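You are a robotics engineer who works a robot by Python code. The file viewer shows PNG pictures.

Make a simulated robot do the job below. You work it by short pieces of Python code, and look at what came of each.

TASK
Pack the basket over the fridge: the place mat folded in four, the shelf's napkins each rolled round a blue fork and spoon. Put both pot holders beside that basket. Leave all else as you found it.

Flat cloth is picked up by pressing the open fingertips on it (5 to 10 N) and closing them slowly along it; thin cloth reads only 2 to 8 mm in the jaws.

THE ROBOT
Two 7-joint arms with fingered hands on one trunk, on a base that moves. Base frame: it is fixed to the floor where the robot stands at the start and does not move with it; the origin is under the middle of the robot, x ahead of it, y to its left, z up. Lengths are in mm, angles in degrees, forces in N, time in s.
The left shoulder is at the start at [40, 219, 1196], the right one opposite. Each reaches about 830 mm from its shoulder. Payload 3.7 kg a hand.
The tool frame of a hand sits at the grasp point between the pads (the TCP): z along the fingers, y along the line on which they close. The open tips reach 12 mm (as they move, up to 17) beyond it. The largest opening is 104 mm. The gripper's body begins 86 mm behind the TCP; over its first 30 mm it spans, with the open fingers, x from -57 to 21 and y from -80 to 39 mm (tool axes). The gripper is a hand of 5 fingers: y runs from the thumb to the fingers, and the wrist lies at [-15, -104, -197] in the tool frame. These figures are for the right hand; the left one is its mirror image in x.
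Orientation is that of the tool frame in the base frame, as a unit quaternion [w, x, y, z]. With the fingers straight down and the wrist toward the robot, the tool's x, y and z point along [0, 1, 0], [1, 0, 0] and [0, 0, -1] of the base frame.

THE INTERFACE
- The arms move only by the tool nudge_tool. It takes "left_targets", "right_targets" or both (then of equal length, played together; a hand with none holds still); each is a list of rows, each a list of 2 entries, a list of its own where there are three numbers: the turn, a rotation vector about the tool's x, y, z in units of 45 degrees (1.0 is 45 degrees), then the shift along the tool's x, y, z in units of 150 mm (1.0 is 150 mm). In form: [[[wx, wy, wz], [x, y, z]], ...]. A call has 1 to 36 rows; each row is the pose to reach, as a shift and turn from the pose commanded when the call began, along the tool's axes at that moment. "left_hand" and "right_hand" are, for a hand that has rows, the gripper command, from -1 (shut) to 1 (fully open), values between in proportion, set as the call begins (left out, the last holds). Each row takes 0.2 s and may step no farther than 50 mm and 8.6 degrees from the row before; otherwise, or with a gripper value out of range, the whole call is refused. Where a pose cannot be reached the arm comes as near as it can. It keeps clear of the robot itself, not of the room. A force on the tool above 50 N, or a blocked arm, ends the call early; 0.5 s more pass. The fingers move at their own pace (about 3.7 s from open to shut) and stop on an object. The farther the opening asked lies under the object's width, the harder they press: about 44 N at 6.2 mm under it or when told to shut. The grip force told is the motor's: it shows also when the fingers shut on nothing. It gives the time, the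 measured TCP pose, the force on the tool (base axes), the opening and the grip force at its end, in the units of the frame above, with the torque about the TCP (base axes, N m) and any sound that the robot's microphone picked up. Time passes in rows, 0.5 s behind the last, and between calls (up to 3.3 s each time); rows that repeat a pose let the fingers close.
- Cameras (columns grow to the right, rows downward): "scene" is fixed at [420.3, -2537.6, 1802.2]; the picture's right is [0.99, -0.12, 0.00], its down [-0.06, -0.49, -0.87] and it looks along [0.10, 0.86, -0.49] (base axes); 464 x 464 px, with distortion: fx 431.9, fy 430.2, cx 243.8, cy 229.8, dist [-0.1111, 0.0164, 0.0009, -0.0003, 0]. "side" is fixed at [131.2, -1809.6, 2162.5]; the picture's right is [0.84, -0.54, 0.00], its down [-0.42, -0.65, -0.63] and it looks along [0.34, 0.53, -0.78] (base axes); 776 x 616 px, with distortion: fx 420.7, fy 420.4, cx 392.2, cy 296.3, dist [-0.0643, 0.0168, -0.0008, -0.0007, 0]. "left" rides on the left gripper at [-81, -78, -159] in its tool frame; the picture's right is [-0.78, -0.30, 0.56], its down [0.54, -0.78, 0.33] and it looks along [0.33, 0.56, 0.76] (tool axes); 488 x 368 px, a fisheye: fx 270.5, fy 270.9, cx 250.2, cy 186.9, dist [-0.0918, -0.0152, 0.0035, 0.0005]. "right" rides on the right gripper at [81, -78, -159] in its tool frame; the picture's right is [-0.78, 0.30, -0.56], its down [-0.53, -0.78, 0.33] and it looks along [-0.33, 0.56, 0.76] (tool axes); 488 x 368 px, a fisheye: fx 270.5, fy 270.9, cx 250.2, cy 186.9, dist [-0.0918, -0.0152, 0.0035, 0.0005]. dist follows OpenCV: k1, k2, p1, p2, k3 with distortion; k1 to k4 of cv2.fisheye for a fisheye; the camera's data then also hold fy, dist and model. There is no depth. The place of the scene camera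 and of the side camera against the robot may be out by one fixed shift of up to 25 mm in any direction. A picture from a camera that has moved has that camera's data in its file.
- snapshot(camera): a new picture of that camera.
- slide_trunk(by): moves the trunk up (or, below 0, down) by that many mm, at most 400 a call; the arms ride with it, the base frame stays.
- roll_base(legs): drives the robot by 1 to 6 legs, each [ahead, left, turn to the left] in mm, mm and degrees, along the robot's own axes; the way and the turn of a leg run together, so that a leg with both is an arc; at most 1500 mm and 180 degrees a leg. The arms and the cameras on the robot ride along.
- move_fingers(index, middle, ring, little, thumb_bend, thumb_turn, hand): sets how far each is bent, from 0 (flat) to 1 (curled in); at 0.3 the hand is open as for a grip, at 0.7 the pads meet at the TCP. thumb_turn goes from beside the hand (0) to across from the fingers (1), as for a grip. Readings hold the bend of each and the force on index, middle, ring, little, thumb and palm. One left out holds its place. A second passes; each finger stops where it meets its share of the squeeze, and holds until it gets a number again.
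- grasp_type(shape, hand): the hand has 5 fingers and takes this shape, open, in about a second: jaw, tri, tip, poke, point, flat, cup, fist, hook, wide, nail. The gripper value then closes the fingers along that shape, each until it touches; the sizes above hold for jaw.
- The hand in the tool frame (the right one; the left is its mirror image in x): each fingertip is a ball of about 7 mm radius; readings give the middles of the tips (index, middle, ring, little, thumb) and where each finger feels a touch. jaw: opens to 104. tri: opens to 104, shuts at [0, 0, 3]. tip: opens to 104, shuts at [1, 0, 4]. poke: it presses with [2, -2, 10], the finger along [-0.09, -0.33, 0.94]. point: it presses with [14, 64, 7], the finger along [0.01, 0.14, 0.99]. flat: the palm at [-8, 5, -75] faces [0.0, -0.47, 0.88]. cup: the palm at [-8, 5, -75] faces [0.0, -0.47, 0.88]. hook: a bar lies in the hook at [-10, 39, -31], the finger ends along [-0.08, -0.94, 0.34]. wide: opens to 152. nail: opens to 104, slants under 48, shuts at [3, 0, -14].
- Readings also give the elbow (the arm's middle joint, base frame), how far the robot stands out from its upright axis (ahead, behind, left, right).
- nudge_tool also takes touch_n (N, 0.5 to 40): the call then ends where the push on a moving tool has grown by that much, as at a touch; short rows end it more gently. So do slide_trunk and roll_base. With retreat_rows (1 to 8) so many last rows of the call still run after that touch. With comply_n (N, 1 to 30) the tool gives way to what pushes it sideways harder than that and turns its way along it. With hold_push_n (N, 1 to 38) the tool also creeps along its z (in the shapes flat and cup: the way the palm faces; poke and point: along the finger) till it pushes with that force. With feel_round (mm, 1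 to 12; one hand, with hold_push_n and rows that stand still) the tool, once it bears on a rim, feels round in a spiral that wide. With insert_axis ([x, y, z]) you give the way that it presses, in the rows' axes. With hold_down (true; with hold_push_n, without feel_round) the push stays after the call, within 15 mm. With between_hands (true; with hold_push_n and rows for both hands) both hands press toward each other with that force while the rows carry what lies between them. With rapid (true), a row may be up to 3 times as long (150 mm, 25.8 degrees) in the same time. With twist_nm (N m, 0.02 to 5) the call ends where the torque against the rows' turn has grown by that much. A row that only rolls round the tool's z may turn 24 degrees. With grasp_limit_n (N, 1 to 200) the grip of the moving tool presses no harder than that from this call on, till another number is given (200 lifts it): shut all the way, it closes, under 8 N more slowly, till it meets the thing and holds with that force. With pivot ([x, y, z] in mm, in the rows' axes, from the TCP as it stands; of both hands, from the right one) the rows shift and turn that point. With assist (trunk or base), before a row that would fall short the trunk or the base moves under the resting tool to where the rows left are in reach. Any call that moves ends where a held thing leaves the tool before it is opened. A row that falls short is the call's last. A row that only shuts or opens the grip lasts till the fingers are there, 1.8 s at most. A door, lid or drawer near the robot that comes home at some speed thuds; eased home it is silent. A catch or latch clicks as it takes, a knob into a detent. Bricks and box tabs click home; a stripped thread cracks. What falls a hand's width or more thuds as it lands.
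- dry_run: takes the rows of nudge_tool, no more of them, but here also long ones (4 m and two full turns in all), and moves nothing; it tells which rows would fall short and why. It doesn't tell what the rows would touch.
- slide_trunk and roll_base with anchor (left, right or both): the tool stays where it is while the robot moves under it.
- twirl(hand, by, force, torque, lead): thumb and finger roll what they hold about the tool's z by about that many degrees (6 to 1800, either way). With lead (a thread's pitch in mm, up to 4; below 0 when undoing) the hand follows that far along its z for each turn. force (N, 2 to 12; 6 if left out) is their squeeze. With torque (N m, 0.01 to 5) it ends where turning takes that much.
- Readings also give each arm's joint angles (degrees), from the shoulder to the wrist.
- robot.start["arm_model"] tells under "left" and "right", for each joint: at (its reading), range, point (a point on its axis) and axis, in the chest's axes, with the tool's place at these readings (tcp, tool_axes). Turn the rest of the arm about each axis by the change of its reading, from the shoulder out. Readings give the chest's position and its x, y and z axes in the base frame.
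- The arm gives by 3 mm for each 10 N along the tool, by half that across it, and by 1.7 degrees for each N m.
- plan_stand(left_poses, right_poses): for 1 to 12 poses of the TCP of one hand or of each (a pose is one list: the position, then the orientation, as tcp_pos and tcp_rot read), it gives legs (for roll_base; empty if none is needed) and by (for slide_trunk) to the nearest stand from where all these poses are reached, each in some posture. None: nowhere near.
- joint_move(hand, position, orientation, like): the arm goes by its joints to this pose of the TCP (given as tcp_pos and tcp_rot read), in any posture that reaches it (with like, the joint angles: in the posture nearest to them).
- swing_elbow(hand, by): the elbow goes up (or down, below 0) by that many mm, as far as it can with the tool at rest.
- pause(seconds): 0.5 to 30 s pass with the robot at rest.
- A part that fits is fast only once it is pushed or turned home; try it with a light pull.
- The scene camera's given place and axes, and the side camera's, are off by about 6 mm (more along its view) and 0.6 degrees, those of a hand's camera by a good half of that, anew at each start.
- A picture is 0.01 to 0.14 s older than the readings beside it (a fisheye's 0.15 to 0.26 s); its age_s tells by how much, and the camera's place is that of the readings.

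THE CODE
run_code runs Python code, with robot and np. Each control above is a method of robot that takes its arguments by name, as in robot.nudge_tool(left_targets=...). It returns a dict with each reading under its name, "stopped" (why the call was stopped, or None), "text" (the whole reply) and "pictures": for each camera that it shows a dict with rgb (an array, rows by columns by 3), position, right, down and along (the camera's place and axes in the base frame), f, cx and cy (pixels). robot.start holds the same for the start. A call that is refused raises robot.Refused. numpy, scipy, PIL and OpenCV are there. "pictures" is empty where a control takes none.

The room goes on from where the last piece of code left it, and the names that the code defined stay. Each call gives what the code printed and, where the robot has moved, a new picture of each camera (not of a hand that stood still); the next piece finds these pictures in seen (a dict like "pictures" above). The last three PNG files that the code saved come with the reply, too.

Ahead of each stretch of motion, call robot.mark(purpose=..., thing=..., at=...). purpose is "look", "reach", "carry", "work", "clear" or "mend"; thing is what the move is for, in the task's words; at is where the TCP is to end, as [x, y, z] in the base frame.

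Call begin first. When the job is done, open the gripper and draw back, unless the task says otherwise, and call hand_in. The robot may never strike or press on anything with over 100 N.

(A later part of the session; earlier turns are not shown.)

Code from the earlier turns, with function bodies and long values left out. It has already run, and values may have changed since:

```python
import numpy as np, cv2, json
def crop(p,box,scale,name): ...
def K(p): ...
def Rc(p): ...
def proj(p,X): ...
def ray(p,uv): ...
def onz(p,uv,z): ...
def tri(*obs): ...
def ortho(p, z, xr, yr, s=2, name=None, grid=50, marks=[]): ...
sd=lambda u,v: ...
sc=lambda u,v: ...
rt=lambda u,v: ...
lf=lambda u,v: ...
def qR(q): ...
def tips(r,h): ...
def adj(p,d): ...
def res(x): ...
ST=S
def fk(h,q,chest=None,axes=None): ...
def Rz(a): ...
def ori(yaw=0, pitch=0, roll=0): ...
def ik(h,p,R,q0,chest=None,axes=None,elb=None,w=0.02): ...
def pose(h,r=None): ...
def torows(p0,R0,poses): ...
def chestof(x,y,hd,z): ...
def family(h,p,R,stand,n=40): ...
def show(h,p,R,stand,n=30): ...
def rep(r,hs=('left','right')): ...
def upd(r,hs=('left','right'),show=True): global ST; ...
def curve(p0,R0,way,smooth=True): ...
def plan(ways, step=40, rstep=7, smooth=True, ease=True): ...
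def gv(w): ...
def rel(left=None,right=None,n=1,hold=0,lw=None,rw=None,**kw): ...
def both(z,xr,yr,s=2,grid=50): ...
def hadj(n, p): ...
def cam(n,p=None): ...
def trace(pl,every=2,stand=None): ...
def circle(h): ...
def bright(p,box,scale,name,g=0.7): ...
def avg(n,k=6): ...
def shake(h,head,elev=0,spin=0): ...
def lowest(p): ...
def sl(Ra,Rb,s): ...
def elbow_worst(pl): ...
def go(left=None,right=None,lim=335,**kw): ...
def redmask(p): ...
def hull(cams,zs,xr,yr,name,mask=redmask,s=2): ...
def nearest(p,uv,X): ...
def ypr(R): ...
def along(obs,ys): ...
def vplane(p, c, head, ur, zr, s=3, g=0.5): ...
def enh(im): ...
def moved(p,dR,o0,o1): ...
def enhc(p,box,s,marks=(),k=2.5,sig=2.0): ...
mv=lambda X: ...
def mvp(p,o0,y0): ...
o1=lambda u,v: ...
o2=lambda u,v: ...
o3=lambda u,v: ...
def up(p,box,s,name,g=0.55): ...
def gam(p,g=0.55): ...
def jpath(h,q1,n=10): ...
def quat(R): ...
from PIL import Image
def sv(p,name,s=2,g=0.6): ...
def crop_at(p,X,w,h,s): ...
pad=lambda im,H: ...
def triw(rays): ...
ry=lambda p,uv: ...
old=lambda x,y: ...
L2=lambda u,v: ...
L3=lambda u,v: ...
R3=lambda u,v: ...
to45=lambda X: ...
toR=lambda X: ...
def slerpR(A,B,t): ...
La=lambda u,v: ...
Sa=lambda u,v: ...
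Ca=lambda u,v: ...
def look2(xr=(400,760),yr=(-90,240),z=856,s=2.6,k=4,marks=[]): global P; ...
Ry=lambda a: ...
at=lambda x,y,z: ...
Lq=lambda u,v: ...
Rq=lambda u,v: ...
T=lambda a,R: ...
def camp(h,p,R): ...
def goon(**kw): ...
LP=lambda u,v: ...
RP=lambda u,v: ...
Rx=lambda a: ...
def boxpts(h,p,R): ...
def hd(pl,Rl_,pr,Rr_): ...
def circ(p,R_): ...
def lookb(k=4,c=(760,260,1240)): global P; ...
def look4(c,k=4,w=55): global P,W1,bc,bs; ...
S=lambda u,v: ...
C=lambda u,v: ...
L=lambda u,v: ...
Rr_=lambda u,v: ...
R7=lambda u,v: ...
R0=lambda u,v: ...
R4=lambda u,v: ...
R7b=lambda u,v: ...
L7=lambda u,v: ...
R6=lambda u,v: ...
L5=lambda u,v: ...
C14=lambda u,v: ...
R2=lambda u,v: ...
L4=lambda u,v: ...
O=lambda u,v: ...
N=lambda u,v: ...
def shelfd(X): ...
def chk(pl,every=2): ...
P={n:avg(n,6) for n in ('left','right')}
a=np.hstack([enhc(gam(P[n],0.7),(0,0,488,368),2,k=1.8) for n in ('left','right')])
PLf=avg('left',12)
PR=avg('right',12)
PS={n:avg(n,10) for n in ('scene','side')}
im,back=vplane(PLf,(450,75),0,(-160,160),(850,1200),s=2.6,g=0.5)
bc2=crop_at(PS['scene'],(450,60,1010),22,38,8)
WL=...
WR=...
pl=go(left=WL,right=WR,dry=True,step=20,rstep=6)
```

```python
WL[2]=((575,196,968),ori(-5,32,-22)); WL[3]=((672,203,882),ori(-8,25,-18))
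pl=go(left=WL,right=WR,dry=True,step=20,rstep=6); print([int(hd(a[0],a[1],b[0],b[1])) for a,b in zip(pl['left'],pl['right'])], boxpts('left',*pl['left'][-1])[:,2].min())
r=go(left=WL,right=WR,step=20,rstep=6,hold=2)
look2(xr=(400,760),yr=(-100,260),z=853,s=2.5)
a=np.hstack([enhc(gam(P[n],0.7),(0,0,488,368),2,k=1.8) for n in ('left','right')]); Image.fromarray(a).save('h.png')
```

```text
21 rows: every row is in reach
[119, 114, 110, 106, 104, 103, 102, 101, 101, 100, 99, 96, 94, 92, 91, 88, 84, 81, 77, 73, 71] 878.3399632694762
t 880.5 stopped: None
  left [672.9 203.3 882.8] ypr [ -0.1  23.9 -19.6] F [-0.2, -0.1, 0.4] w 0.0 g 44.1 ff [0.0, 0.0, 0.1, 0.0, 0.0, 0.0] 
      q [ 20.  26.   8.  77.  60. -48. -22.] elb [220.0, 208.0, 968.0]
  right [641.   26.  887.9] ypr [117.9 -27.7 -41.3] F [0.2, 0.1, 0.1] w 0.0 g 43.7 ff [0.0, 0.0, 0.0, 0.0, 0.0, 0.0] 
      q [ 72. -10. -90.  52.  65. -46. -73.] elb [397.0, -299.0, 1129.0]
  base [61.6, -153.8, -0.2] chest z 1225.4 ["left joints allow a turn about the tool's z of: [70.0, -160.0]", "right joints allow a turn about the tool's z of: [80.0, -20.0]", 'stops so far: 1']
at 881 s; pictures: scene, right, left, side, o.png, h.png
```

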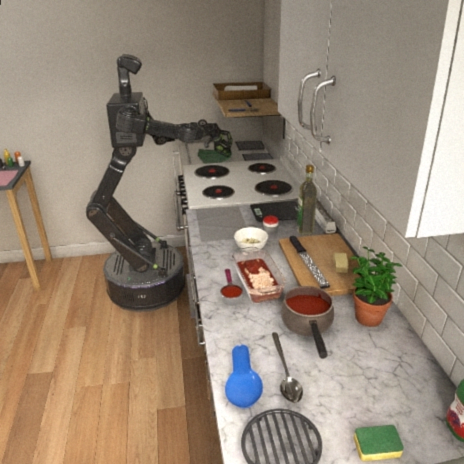

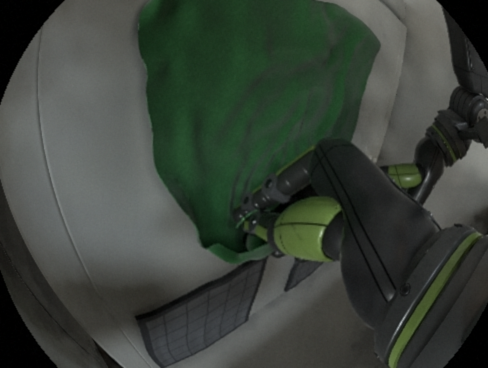

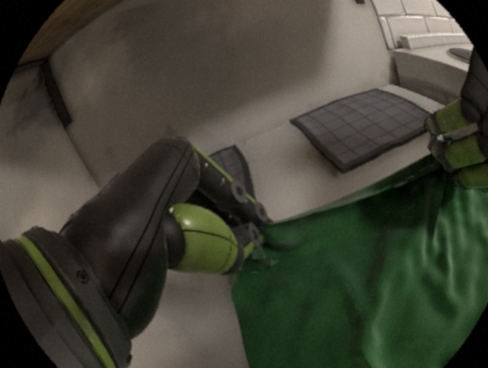

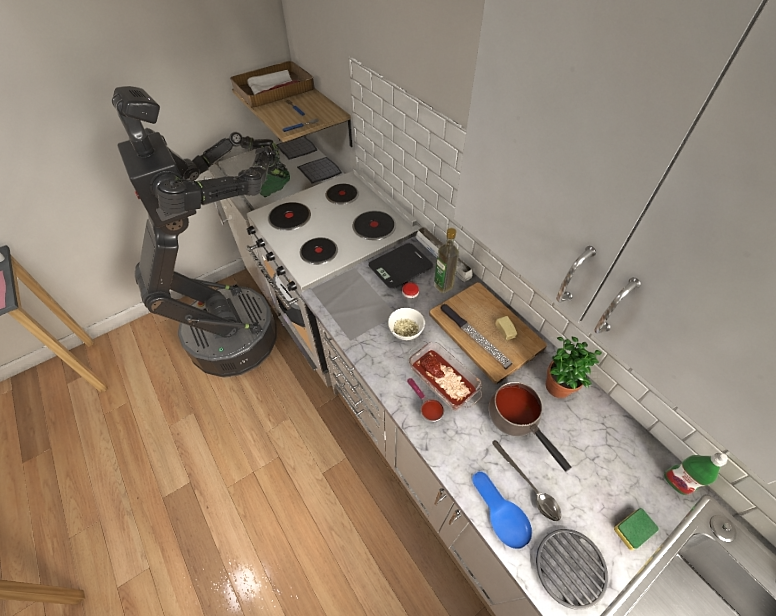

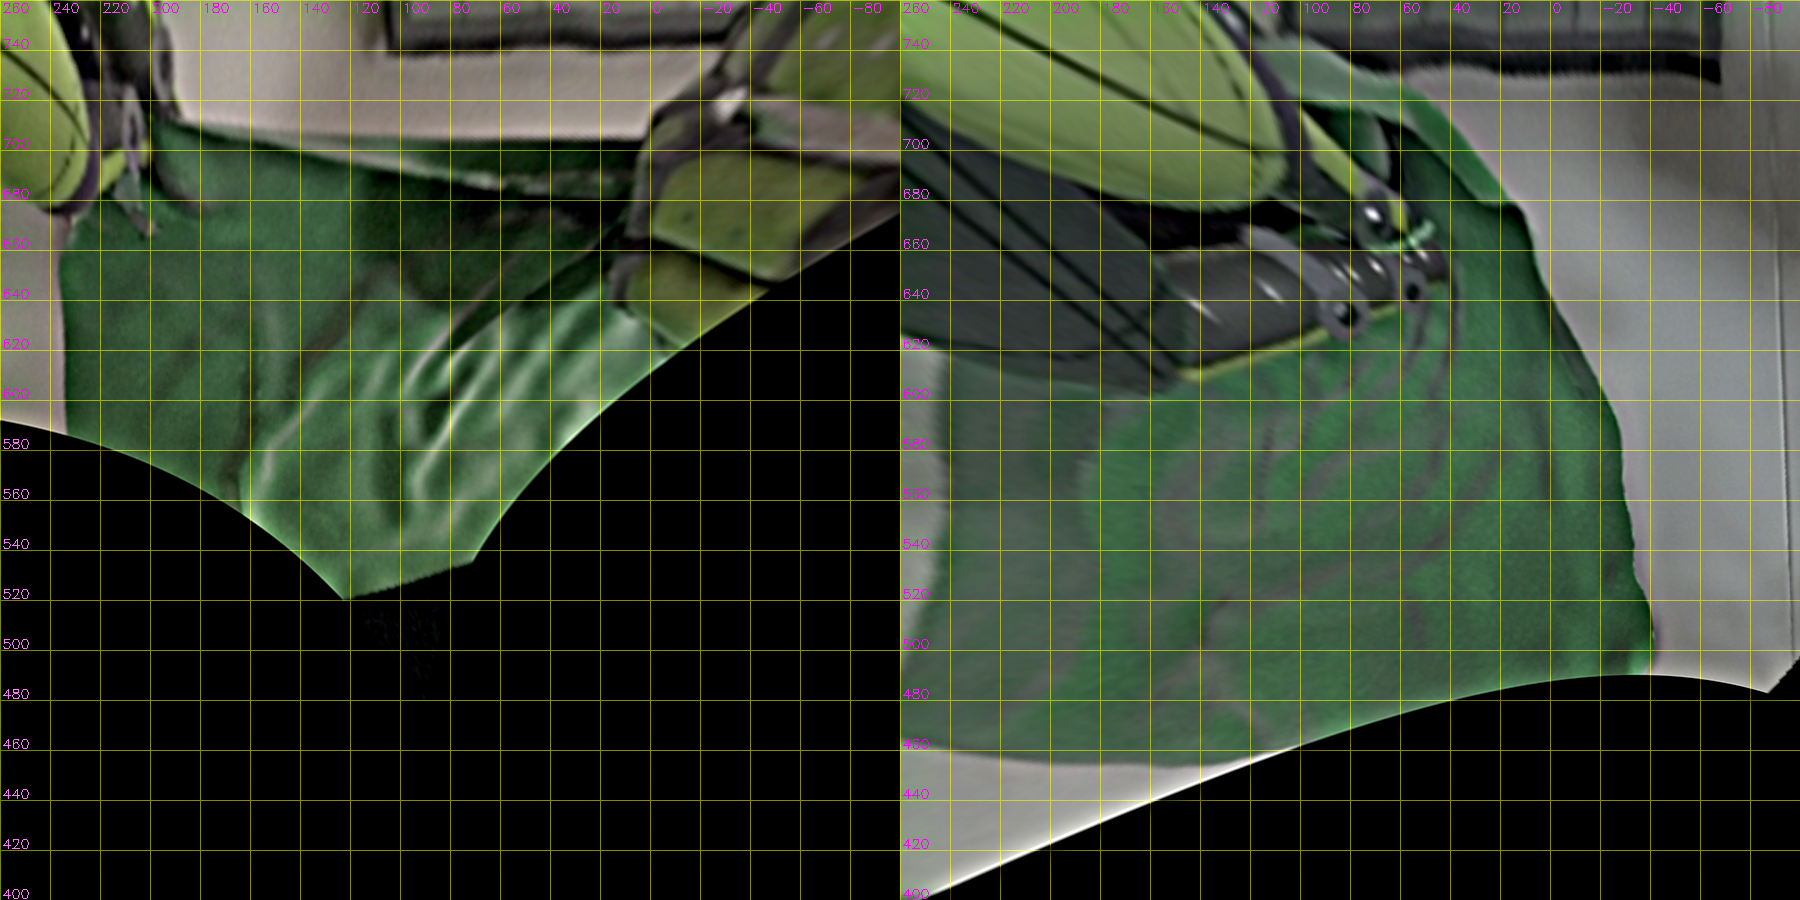

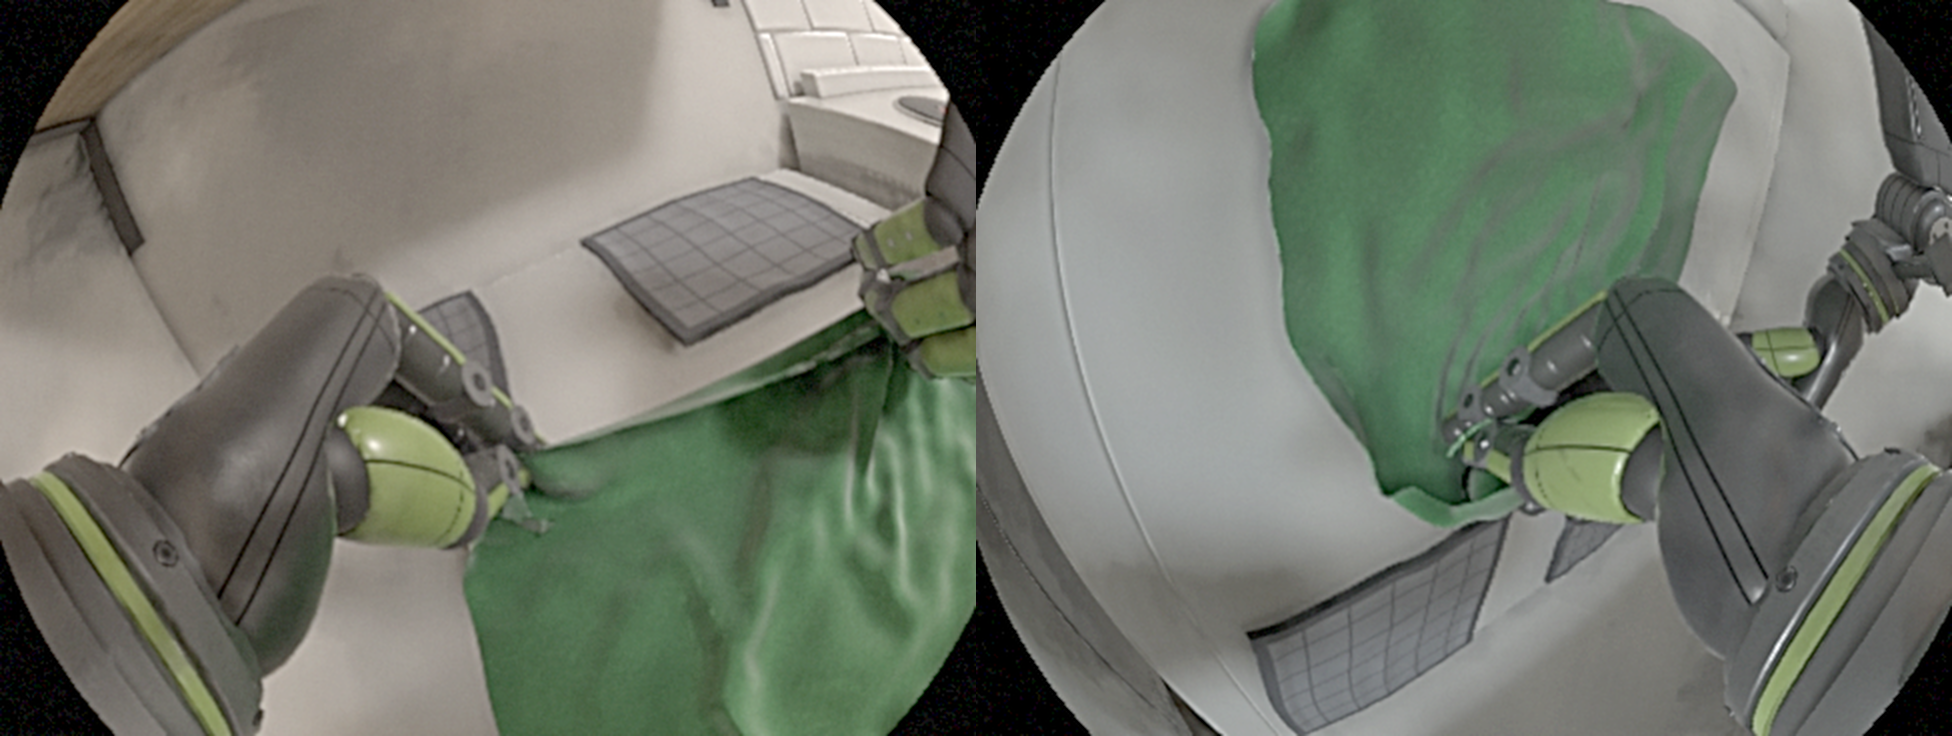

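```python
robot.mark(purpose='clear',thing='green napkin',at=[600,200,960])
r=rel(left=(8,0,0),right=(8,-2,2),n=2,hold=0)
r=rel(left=(0,0,2),right=(0,0,6),n=2,hold=2,lw=30,rw=32)
WL=[((690,215,905),ori(-8,25,-18)),((640,215,960),ori(-8,25,-12))]
WR=[((648,5,915),T(48,ori(124,0,0))),((590,-50,970),T(30,ori(85,0,0)))]
pl=go(left=WL,right=WR,dry=True,step=20,rstep=7); chk({'right':pl['right']},3)
r=go(left=WL,right=WR,step=20,rstep=7,hold=2)
look2(xr=(400,760),yr=(-100,260),z=853,s=2.5)
a=np.hstack([enhc(gam(P[n],0.7),(0,0,488,368),2,k=1.8) for n in ('left','right')]); Image.fromarray(a).save('h.png')
```

```text
t 881.8 stopped: None
  left [680.6 204.2 883.1] ypr [ -0.3  23.8 -19.2] F [-0.2, -0.3, 0.4] w 0.0 g 43.8 ff [0.1, 0.0, 0.0, 0.0, 0.0, 0.0] 
      q [ 22.  26.   7.  75.  59. -48. -23.] elb [228.0, 207.0, 971.0]
  right [648.5  23.7 890.1] ypr [117.9 -27.7 -41.3] F [-0.1, 1.1, 0.2] w 0.0 g 44.0 ff [0.0, 0.1, 0.0, 0.1, 0.1, 0.0] 
      q [ 72. -10. -90.  51.  67. -46. -75.] elb [397.0, -297.1, 1130.0]
  base [61.6, -153.8, -0.2] chest z 1225.4 ["left joints allow a turn about the tool's z of: [60.0, -150.0]", "right joints allow a turn about the tool's z of: [80.0, -20.0]", 'stops so far: 1']
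t 883.1 stopped: None
  left [680.9 204.4 884.4] ypr [ -0.3  23.8 -19.2] F [-0.3, 0.0, 0.4] w 32.6 g 0.0 ff [0.0, 0.0, 0.1, 0.1, 0.0, 0.0] 
      q [ 22.  26.   7.  75.  59. -48. -23.] elb [228.1, 207.9, 971.9]
  right [649.2  23.5 896.4] ypr [117.8 -27.7 -41.3] F [0.5, 0.4, -0.2] w 34.4 g 0.0 ff [0.0, 0.0, 0.1, 0.0, 0.0, 0.1] 
      q [ 72. -10. -89.  51.  67. -47. -75.] elb [398.0, -299.0, 1132.9]
  base [61.6, -153.8, -0.2] chest z 1225.4 ["left joints allow a turn about the tool's z of: [60.0, -160.0]", "right joints allow a turn about the tool's z of: [80.0, -20.0]", 'stops so far: 1']
9 rows: every row is in reach
r [649.  17. 903.] [ 73.  -8. -89.  53.  67. -47. -73.] 0.0 E [ 402. -306. 1134.] W [ 552.  -57. 1090.] shelf 64 49 zmin 894
r [640. -16. 936.] [ 73.   2. -84.  69.  62. -48. -54.] 0.0 E [ 409. -363. 1135.] W [ 544. -103. 1119.] shelf 45 35 zmin 933
r [611. -42. 962.] [ 70.  11. -79.  84.  54. -51. -30.] 0.0 E [ 403. -410. 1121.] W [ 518. -141. 1139.] shelf 56 52 zmin 966
r [590. -50. 970.] [ 67.  14. -76.  92.  49. -53. -17.] 0.0 E [ 395. -428. 1108.] W [ 496. -155. 1144.] shelf 63 72 zmin 979
t 885.6 stopped: None
  left [640.6 214.9 960.1] ypr [ -2.3  24.7 -13.2] F [-0.4, 0.0, 0.4] w 32.6 g 0.0 ff [0.0, 0.1, 0.1, 0.0, 0.0, 0.0] 
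      q [ 17.  32.  11.  94.  52. -58. -10.] elb [200.1, 234.2, 974.9]
  right [589.7 -50.3 970.5] ypr [ 85.8   2.8 -29.9] F [-0.1, -0.5, 0.2] w 33.5 g 0.0 ff [0.1, 0.0, 0.1, 0.0, 0.1, 0.1] 
      q [ 68.  14. -78.  92.  50. -52. -15.] elb [395.9, -434.0, 1116.0]
  base [61.6, -153.8, -0.2] chest z 1225.5 ["left joints allow a turn about the tool's z of: [150.0, -220.0]", "right joints allow a turn about the tool's z of: [110.0, -110.0]", 'stops so far: 1']
at 886 s; pictures: scene, right, left, side, o.png, h.png
```

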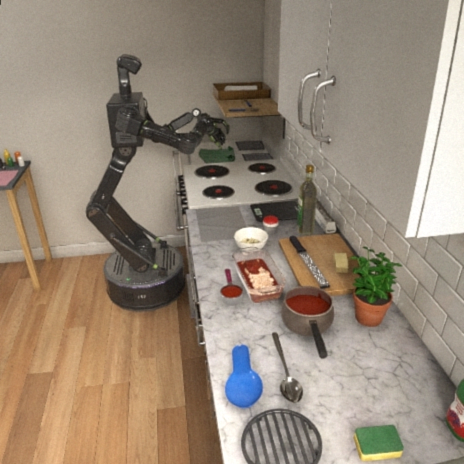

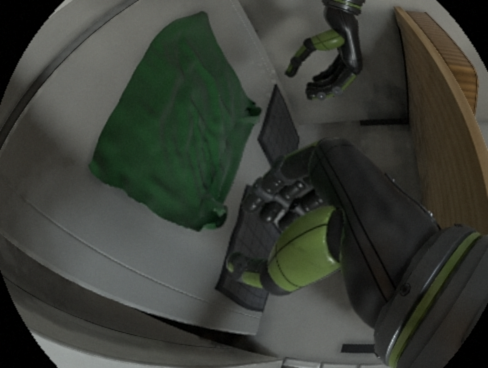

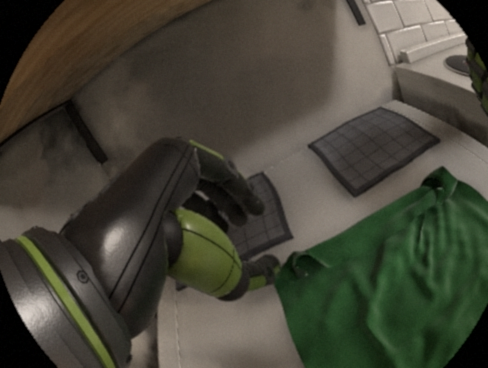

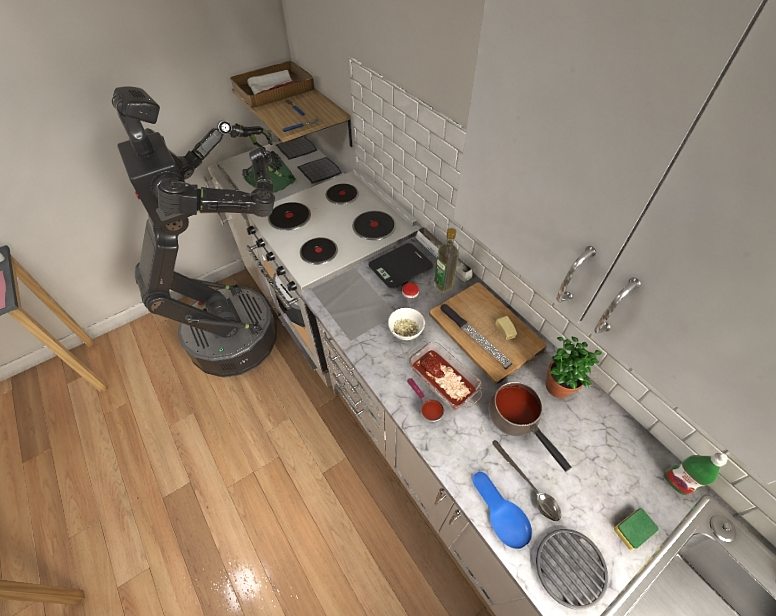

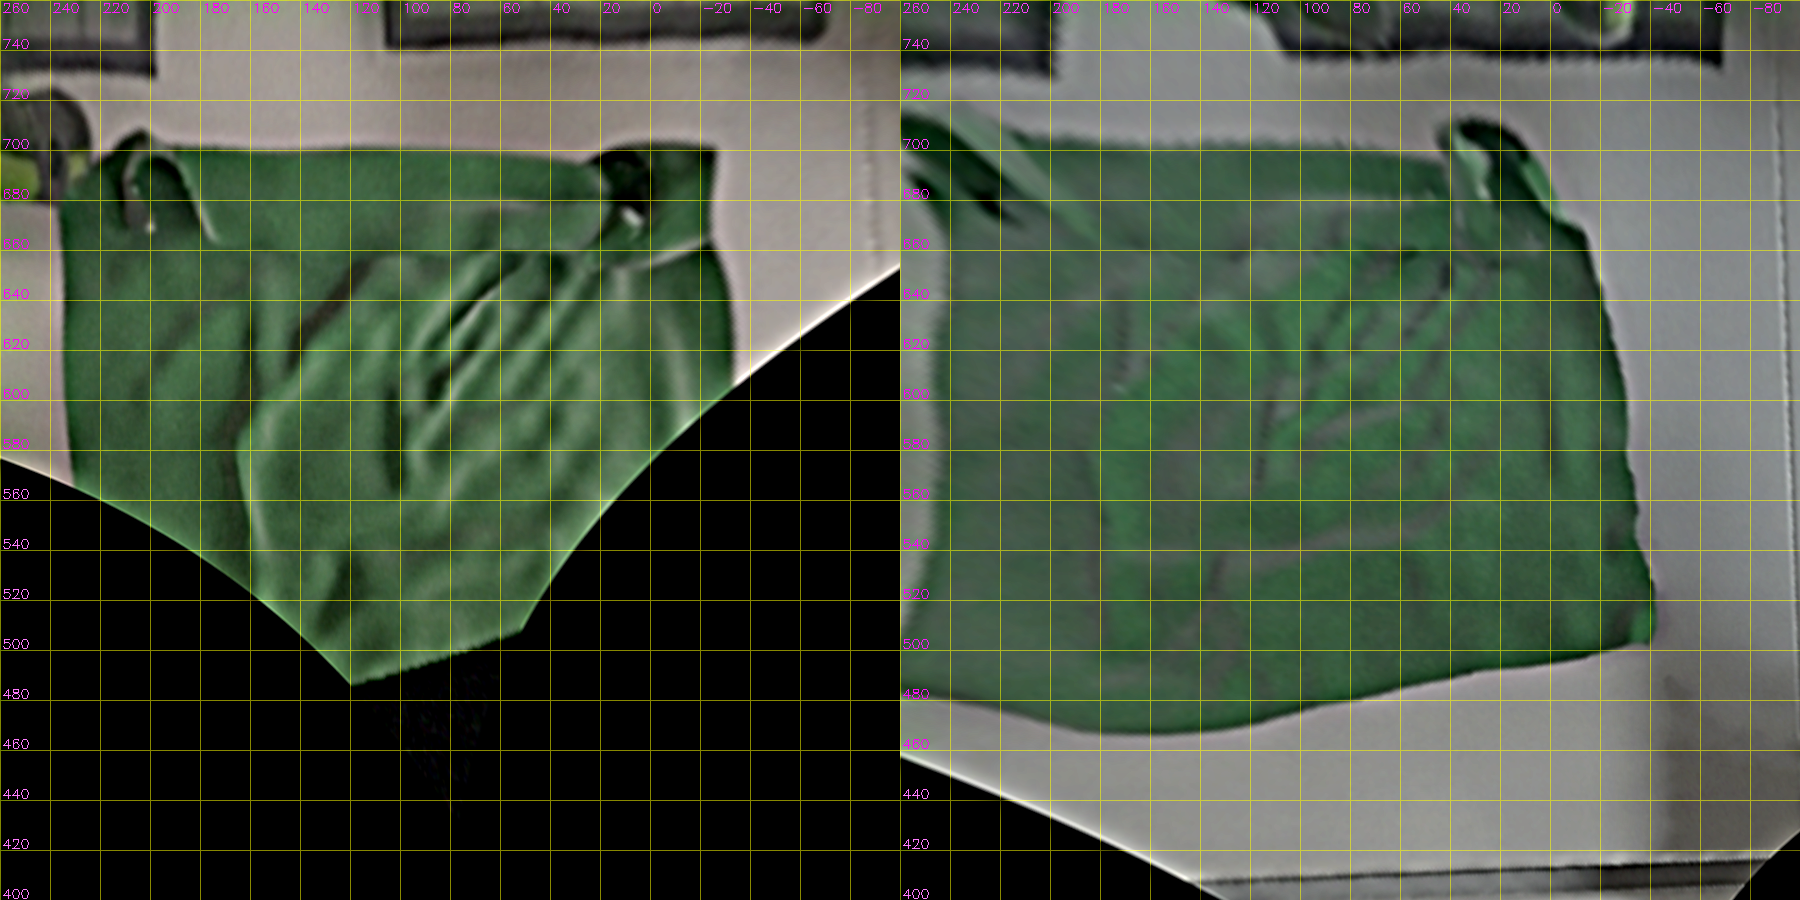

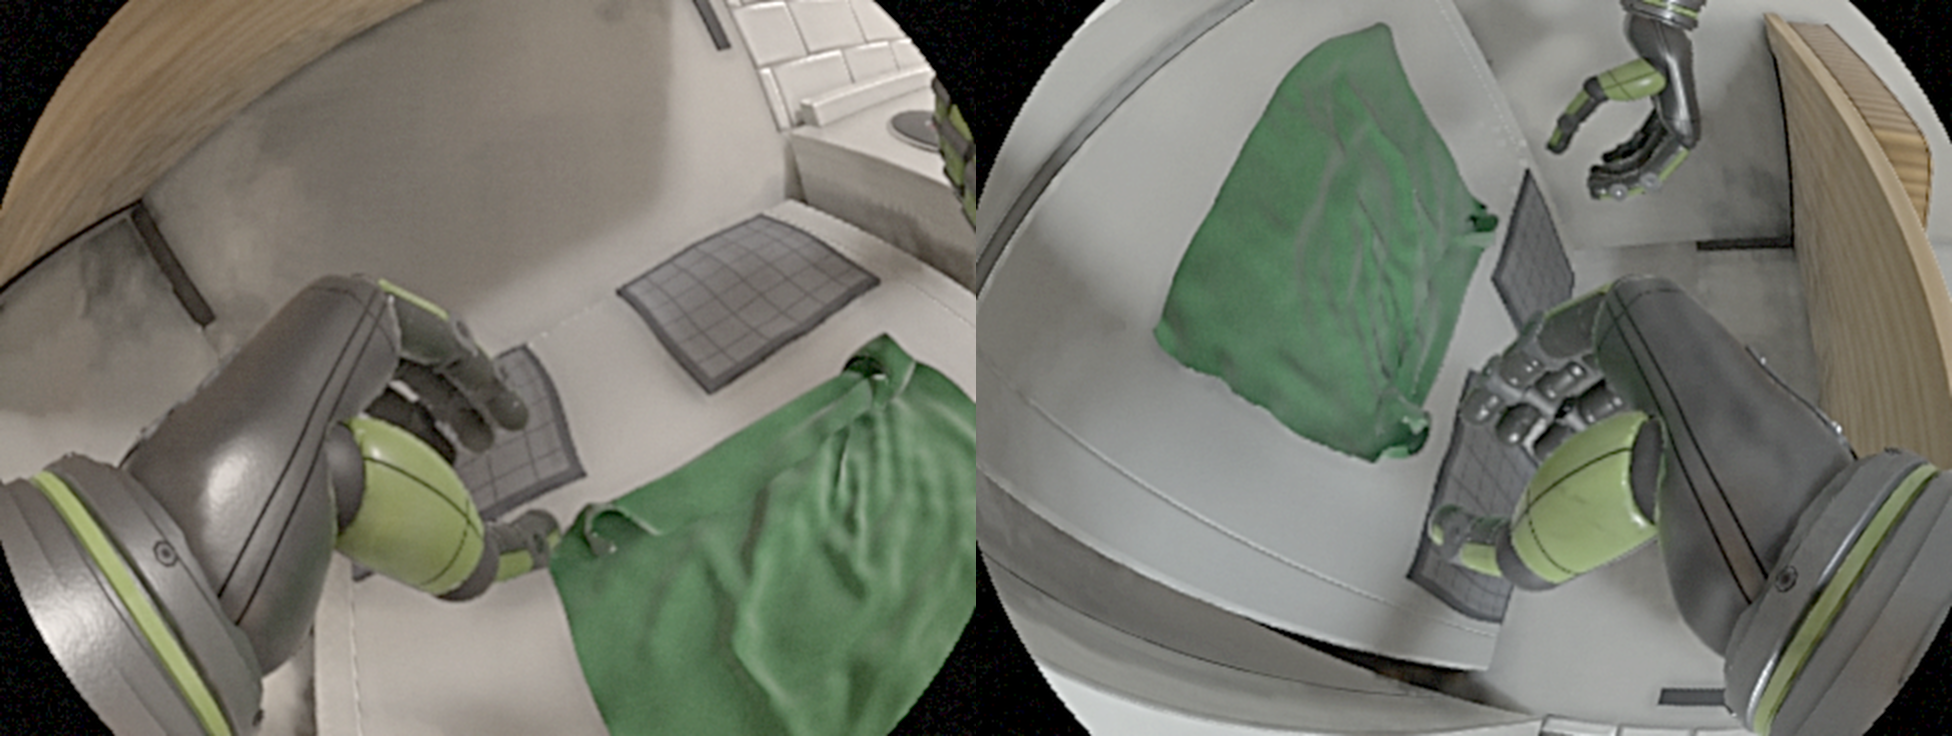

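```python
PN=dict(P)
WL=[((545,200,1000),ori(-8,36,-8)),((528,185,1140),ori(-10,44,-5)),((535,150,1265),ori(-18,44,0)),((610,20,1285),ori(-52,26,8)),((680,-90,1262),ori(-86,4,13))]
WR=[((560,-90,985),ori(80,10,-20)),((520,-140,990),ori(76,18,-8)),((505,-160,990),ori(72,22,0)),((505,-160,990),ori(72,22,0)),((505,-160,990),ori(72,22,0))]
pl=go(left=WL,right=WR,dry=True,step=40,rstep=7); chk({'left':pl['left']},2); print([int(hd(a[0],a[1],b[0],b[1])) for a,b in zip(pl['left'],pl['right'])],elbow_worst(pl))
```

```text
22 rows: every row is in reach
l [622. 213. 963.] [ 13.  31.  13.  99.  52. -57.  -9.] 0.0 E [182. 234. 967.] W [ 447.  278. 1086.] shelf 71 120 zmin 963
l [551. 202. 991.] [ -3.  28.  24. 118.  53. -54.  -9.] 0.0 E [108. 220. 948.] W [ 360.  260. 1092.] shelf 92 198 zmin 988
l [ 532.  193. 1064.] [ -2.  29.  28. 128.  53. -58.  -4.] 0.0 E [111. 230. 953.] W [ 332.  250. 1145.] shelf 65 216 zmin 1058
l [ 528.  185. 1141.] [  6.  35.  29. 133.  54. -65.   4.] 0.0 E [147. 256. 974.] W [ 323.  243. 1209.] shelf 54 225 zmin 1133
l [ 530.  171. 1217.] [ 21.  46.  24. 131.  59. -72.  11.] 0.0 E [ 197.  298. 1029.] W [ 329.  240. 1285.] shelf 71 234 zmin 1211
l [ 538.  140. 1269.] [ 39.  51.  12. 125.  67. -76.  11.] 0.0 E [ 242.  316. 1085.] W [ 348.  230. 1345.] shelf 111 238 zmin 1267
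l [ 563.   95. 1279.] [ 55.  47.  -3. 115.  73. -80.   2.] 0.0 E [ 293.  298. 1117.] W [ 398.  211. 1377.] shelf 103 204 zmin 1281
l [ 595.   44. 1284.] [ 68.  38. -14. 102.  75. -85.  -8.] 0.0 E [ 346.  258. 1149.] W [ 463.  178. 1405.] shelf 103 161 zmin 1290
l [ 623.   -1. 1284.] [ 77.  29. -22.  87.  78. -90. -20.] 0.0 E [ 381.  216. 1182.] W [ 523.  139. 1427.] shelf 103 133 zmin 1295
l [ 648.  -42. 1278.] [ 85.  21. -28.  70.  78. -94. -35.] 0.0 E [ 405.  170. 1219.] W [ 578.   93. 1442.] shelf 98 122 zmin 1293
l [ 674.  -81. 1266.] [ 94.  10. -34.  48.  78. -97. -52.] 0.0 E [ 416.  113. 1264.] W [ 631.   40. 1450.] shelf 88 126 zmin 1283
l [ 680.  -90. 1262.] [ 97.   7. -35.  41.  78. -97. -57.] 0.0 E [ 416.   96. 1278.] W [ 644.   26. 1450.] shelf 84 132 zmin 1279
[159, 180, 208, 232, 250, 268, 286, 306, 323, 338, 337, 326, 311, 296, 281, 267, 253, 239, 227, 215, 205, 201] 316.17893255422143
at 886 s; pictures: scene, side
```

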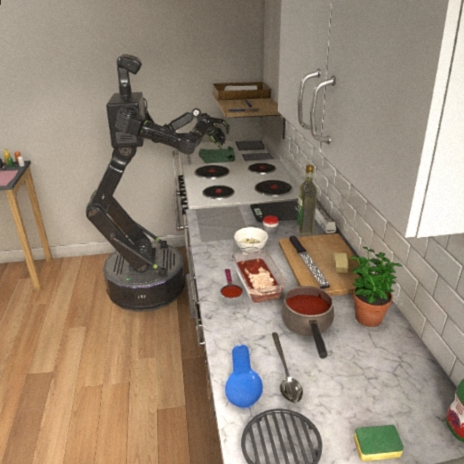

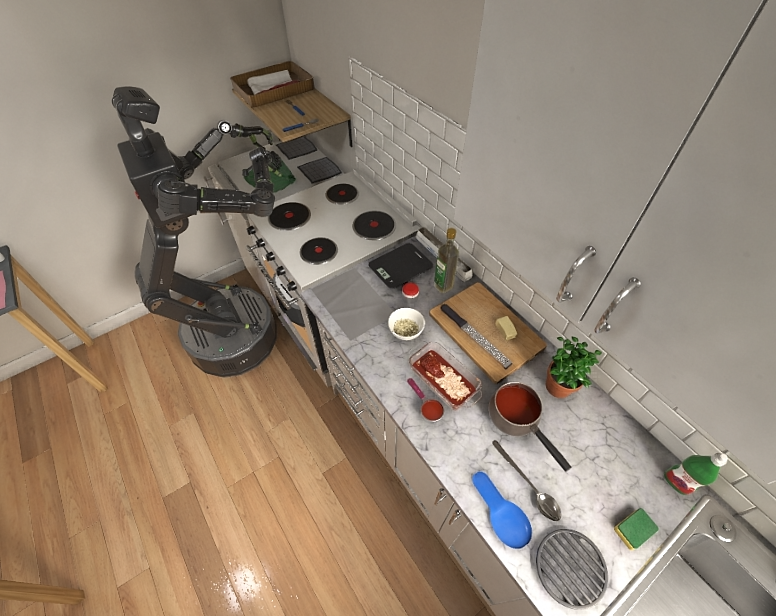

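```python
robot.mark(purpose='reach',thing='blue spoon',at=[690,-104,1204])
WL=[((545,195,1000),ori(-8,36,-8)),((528,175,1140),ori(-10,44,-5)),((538,130,1265),ori(-18,44,0)),((610,10,1280),ori(-52,26,8)),((684,-98,1240),ori(-88,2,12))]
r=go(left=WL,right=WR,step=40,rstep=7,hold=2,lw=34)
PLf=avg('left',6)
a=ortho(gam(PLf,0.7),1200,(600,860),(-170,-30),4,grid=20,marks=[pose('left')[0]]); Image.fromarray(a).save('o.png')
```

```text
t 891.3 stopped: None
  left [ 682.9  -97.5 1241.4] ypr [-88.6   1.9  11.9] F [-0.4, -0.5, 0.3] w 35.0 g 0.0 ff [0.0, 0.0, 0.0, 0.1, 0.0, 0.0] 
      q [ 96.   7. -39.  40.  80. -97. -59.] elb [416.0, 91.0, 1276.1]
  right [ 505.6 -160.7  989.2] ypr [72.2 21.8  0. ] F [-0.1, 0.2, 0.4] w 33.5 g 0.0 ff [0.0, 0.1, 0.0, 0.0, 0.0, 0.0] 
      q [ 56.  42. -65. 112.  80. -42. -15.] elb [313.0, -575.1, 1095.0]
  base [61.6, -153.8, -0.2] chest z 1225.6 ["left joints allow a turn about the tool's z of: [10.0, -170.0]", "right joints allow a turn about the tool's z of: [160.0, -170.0]", 'stops so far: 1']
at 891 s; pictures: scene, right, left, side, o.png
```

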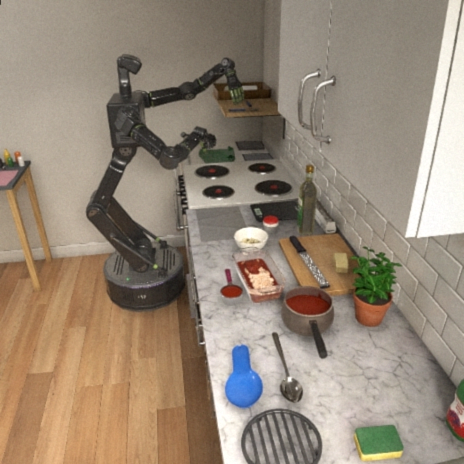

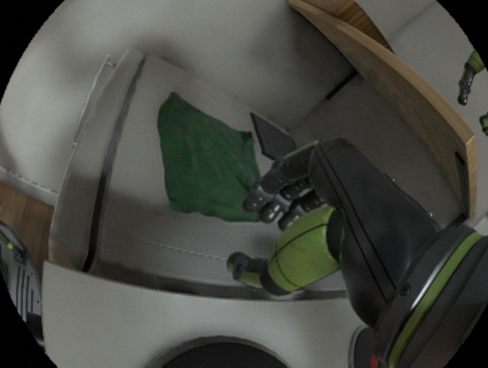

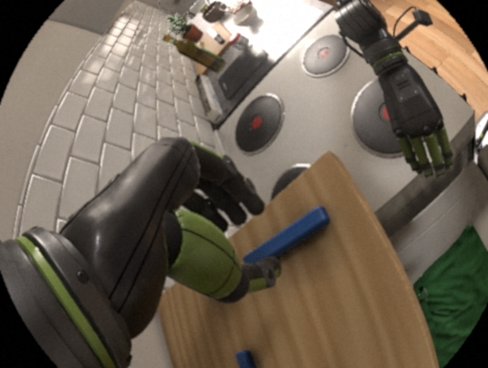

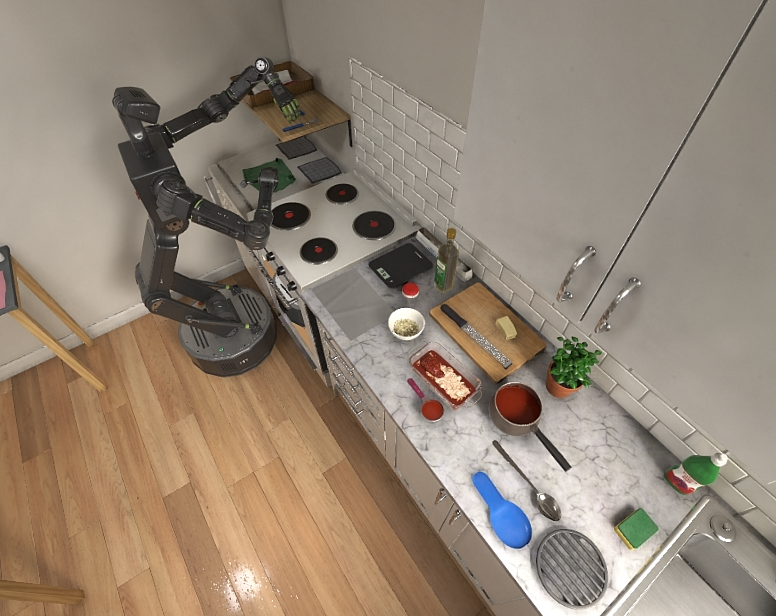

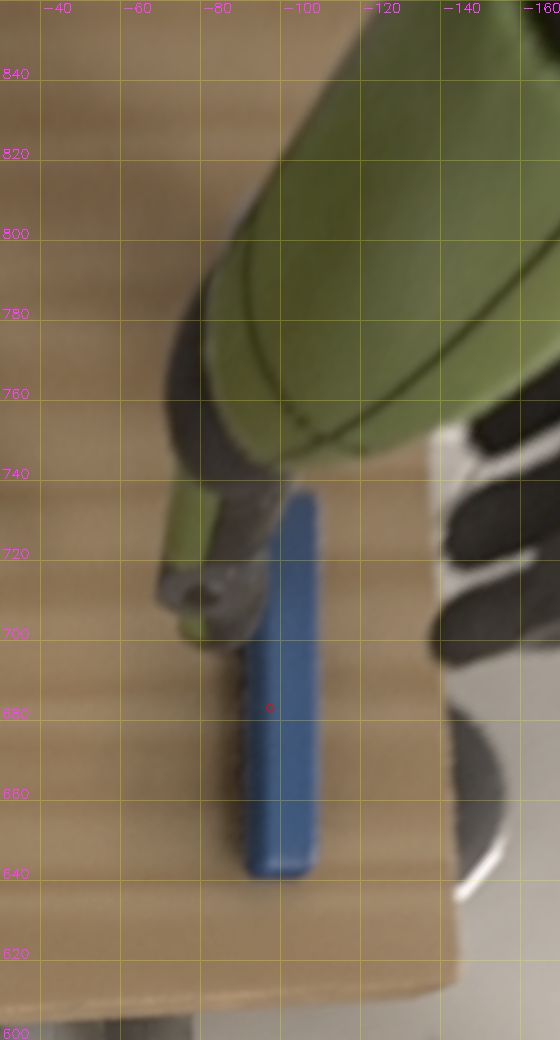

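```python
Rs=ori(-90,0.3,10)
r=go(left=[((690,-101.5,1216),Rs)],step=12,lw=32)
r=go(left=[((692,-101.5,1204.6),Rs)],step=5,touch_n=2.5)
print(tips(ST,'left').round(1))
r=rel(left=(0,0,0),hold=6,lw=0,grasp_limit_n=15)
print(tips(ST,'left').round(1))
robot.mark(purpose='carry',thing='blue spoon',at=[580,68,862])
r=rel(left=(-6,0,25),n=3,hold=1)
sv(avg('left',3),'l.png',2,0.7)
```

```text
t 892.2 stopped: None
  left [ 690.3 -102.3 1215.3] ypr [-90.2   0.4   9.6] F [-0.4, -0.1, 0.4] w 31.1 g 0.0 ff [0.1, 0.1, 0.1, 0.0, 0.1, 0.0] 
      q [ 97.   4. -40.  32.  79. -97. -64.] elb [417.0, 74.9, 1278.1]
  base [61.6, -153.8, -0.2] chest z 1225.6 ["left joints allow a turn about the tool's z of: [0.0, -170.0]", 'stops so far: 1']
t 893.2 stopped: None
  left [ 692.1 -101.  1205.1] ypr [-89.7   0.4  10.3] F [-0.5, -0.2, 1.2] w 31.1 g 0.0 ff [0.5, 0.1, 0.1, 0.0, 0.0, 0.0] 
      q [ 94.   5. -40.  35.  79. -96. -63.] elb [418.0, 80.1, 1266.0]
  base [61.6, -153.8, -0.2] chest z 1225.6 ["left joints allow a turn about the tool's z of: [0.0, -170.0]", 'stops so far: 1']
[[ 687.4 -124.1 1199.7]
 [ 703.2 -124.3 1204.3]
 [ 718.8 -125.1 1209.9]
 [ 732.6 -126.3 1224.7]
 [ 692.3  -77.1 1201.5]]
t 895.6 stopped: None
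  left [ 692.1 -101.2 1205.4] ypr [-89.8   0.4  10.3] F [-0.4, 0.0, 2.1] w 10.2 g 14.8 ff [10.0, 2.8, 2.3, 0.0, 14.8, 0.1] 
      q [ 95.   5. -40.  35.  79. -96. -63.] elb [418.1, 80.0, 1266.9]
  base [61.6, -153.8, -0.2] chest z 1225.6 ["left joints allow a turn about the tool's z of: [0.0, -170.0]", 'stops so far: 1']
[[ 688.  -114.1 1200.3]
 [ 703.9 -112.8 1203.8]
 [ 718.  -108.8 1210. ]
 [ 732.1 -109.6 1224.9]
 [ 691.8  -87.5 1202. ]]
t 896.7 stopped: None
  left [ 686.4 -101.1 1229.9] ypr [-89.7   0.4  10.2] F [-0.1, -0.4, 0.0] w 9.9 g 15.3 ff [8.8, 2.6, 2.4, 0.0, 13.9, 0.1] 
      q [ 98.   4. -39.  34.  79. -98. -62.] elb [416.0, 76.9, 1283.0]
  base [61.6, -153.8, -0.2] chest z 1225.6 ["left joints allow a turn about the tool's z of: [0.0, -170.0]", 'stops so far: 1']
at 897 s; pictures: scene, left, side, l.png
```

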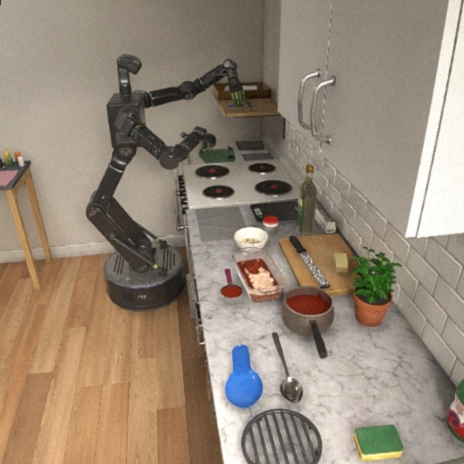

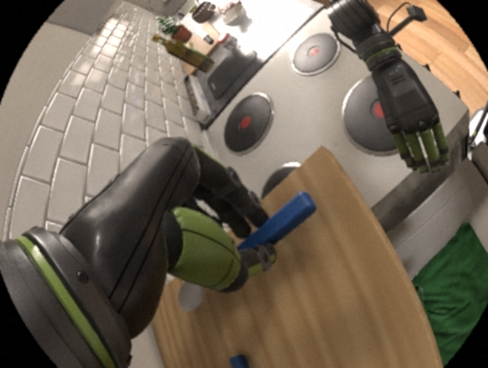

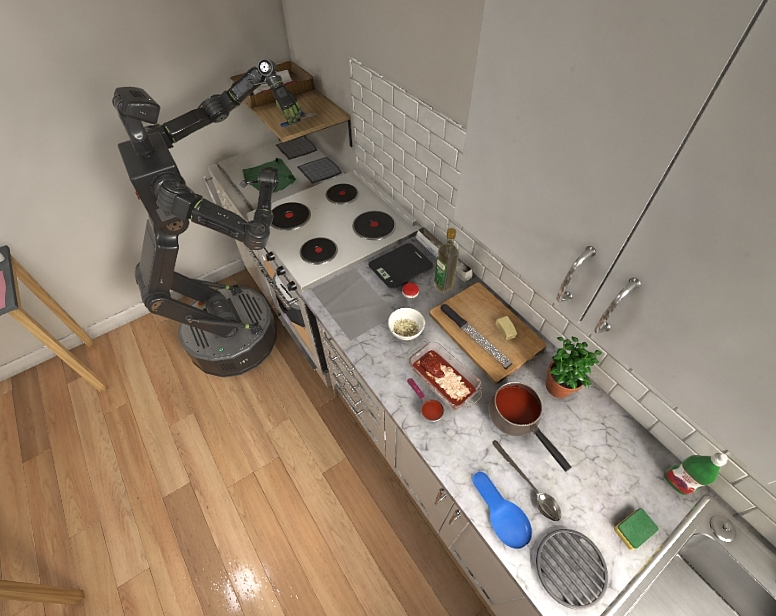

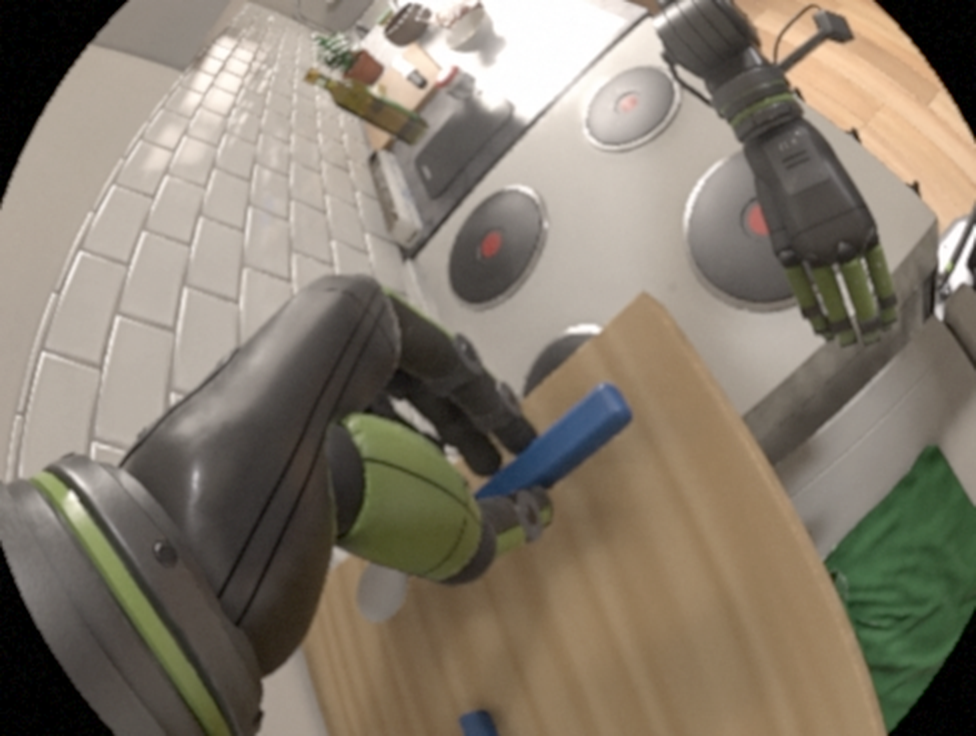

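```python
pL,RL=pose('left'); print(proj(cam('left'),pL+np.array([113,0,-8.]))*2)
Rs2=ori(2,0.3,10)
WL=[((650,-60,1275),ori(-72,12,10)),((585,10,1295),ori(-42,28,8)),((525,100,1270),ori(-10,42,4)),((520,150,1140),ori(-4,42,2)),((535,135,1000),ori(0,28,6)),((578,70,895),ori(2,3,10))]
pl=go(left=WL,dry=True,step=36,rstep=7); chk(pl,2); print(elbow_worst(pl),[int(hd(a[0],a[1],*pose('right'))) for a in pl['left']])
tipv=RL.T@np.array([128,0,-8.]); print([tuple((p+R_@tipv).round().astype(int).tolist()) for p,R_ in pl['left'][:16]])
```

```text
[[365.  576.6]]
25 rows: every row is in reach
l [ 680.  -94. 1240.] [ 96.   7. -38.  40.  79. -97. -57.] 0.0 E [ 418.   92. 1273.] W [ 653.   17. 1432.] shelf 62 121 zmin 1257
l [ 654.  -64. 1273.] [ 89.  17. -32.  63.  80. -95. -37.] 0.0 E [ 411.  148. 1237.] W [ 600.   65. 1447.] shelf 96 122 zmin 1291
l [ 626.  -35. 1286.] [ 82.  26. -27.  83.  77. -91. -20.] 0.0 E [ 394.  194. 1202.] W [ 536.   99. 1441.] shelf 107 133 zmin 1300
l [ 597.   -4. 1294.] [ 75.  33. -22. 100.  72. -89.  -4.] 0.0 E [ 371.  230. 1175.] W [ 472.  123. 1429.] shelf 117 156 zmin 1303
l [ 568.   31. 1293.] [ 68.  40. -16. 115.  65. -88.   9.] 0.0 E [ 342.  262. 1151.] W [ 410.  139. 1408.] shelf 120 188 zmin 1298
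l [ 539.   70. 1284.] [ 58.  46.  -8. 129.  57. -88.  21.] 0.0 E [ 305.  290. 1126.] W [ 351.  148. 1378.] shelf 130 226 zmin 1284
l [ 524.  107. 1263.] [ 46.  49.   1. 138.  47. -88.  28.] 0.0 E [ 269.  302. 1094.] W [ 319.  151. 1341.] shelf 120 254 zmin 1261
l [ 521.  139. 1200.] [ 23.  45.  14. 141.  41. -79.  22.] 0.0 E [ 208.  293. 1031.] W [ 314.  173. 1277.] shelf 77 248 zmin 1197
l [ 520.  150. 1130.] [  6.  38.  17. 142.  33. -70.  17.] 0.9 E [150. 264. 984.] W [ 314.  176. 1211.] shelf 69 237 zmin 1128
l [ 526.  144. 1059.] [  2.  34.  10. 139.  23. -69.  16.] 0.0 E [131. 244. 966.] W [ 329.  157. 1165.] shelf 71 222 zmin 1063
l [537. 133. 991.] [  2.  30.   1. 133.  13. -71.  16.] 0.0 E [135. 221. 952.] W [ 357.  133. 1123.] shelf 92 200 zmin 1000
l [558. 102. 932.] [ 12.  23. -11. 122.   5. -82.  16.] 0.0 E [186. 187. 944.] W [ 413.   89. 1103.] shelf 100 152 zmin 951
l [578.  70. 895.] [ 20.  17. -17. 109.   1. -88.  17.] 0.0 E [228. 151. 946.] W [ 464.   48. 1086.] shelf 117 114 zmin 912
325.15753895167984 [183, 199, 213, 223, 233, 244, 254, 264, 273, 278, 285, 290, 296, 289, 277, 266, 251, 234, 212, 189, 167, 137, 101, 68, 56]
[(808, -88, 1233), (794, -61, 1252), (778, -35, 1265), (761, -8, 1273), (742, 19, 1280), (721, 46, 1284), (700, 72, 1287), (678, 98, 1286), (654, 126, 1285), (628, 154, 1281), (602, 181, 1274), (580, 205, 1264), (565, 228, 1249), (559, 247, 1218), (556, 261, 1184), (552, 271, 1148)]
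at 897 s; pictures: scene, side
```

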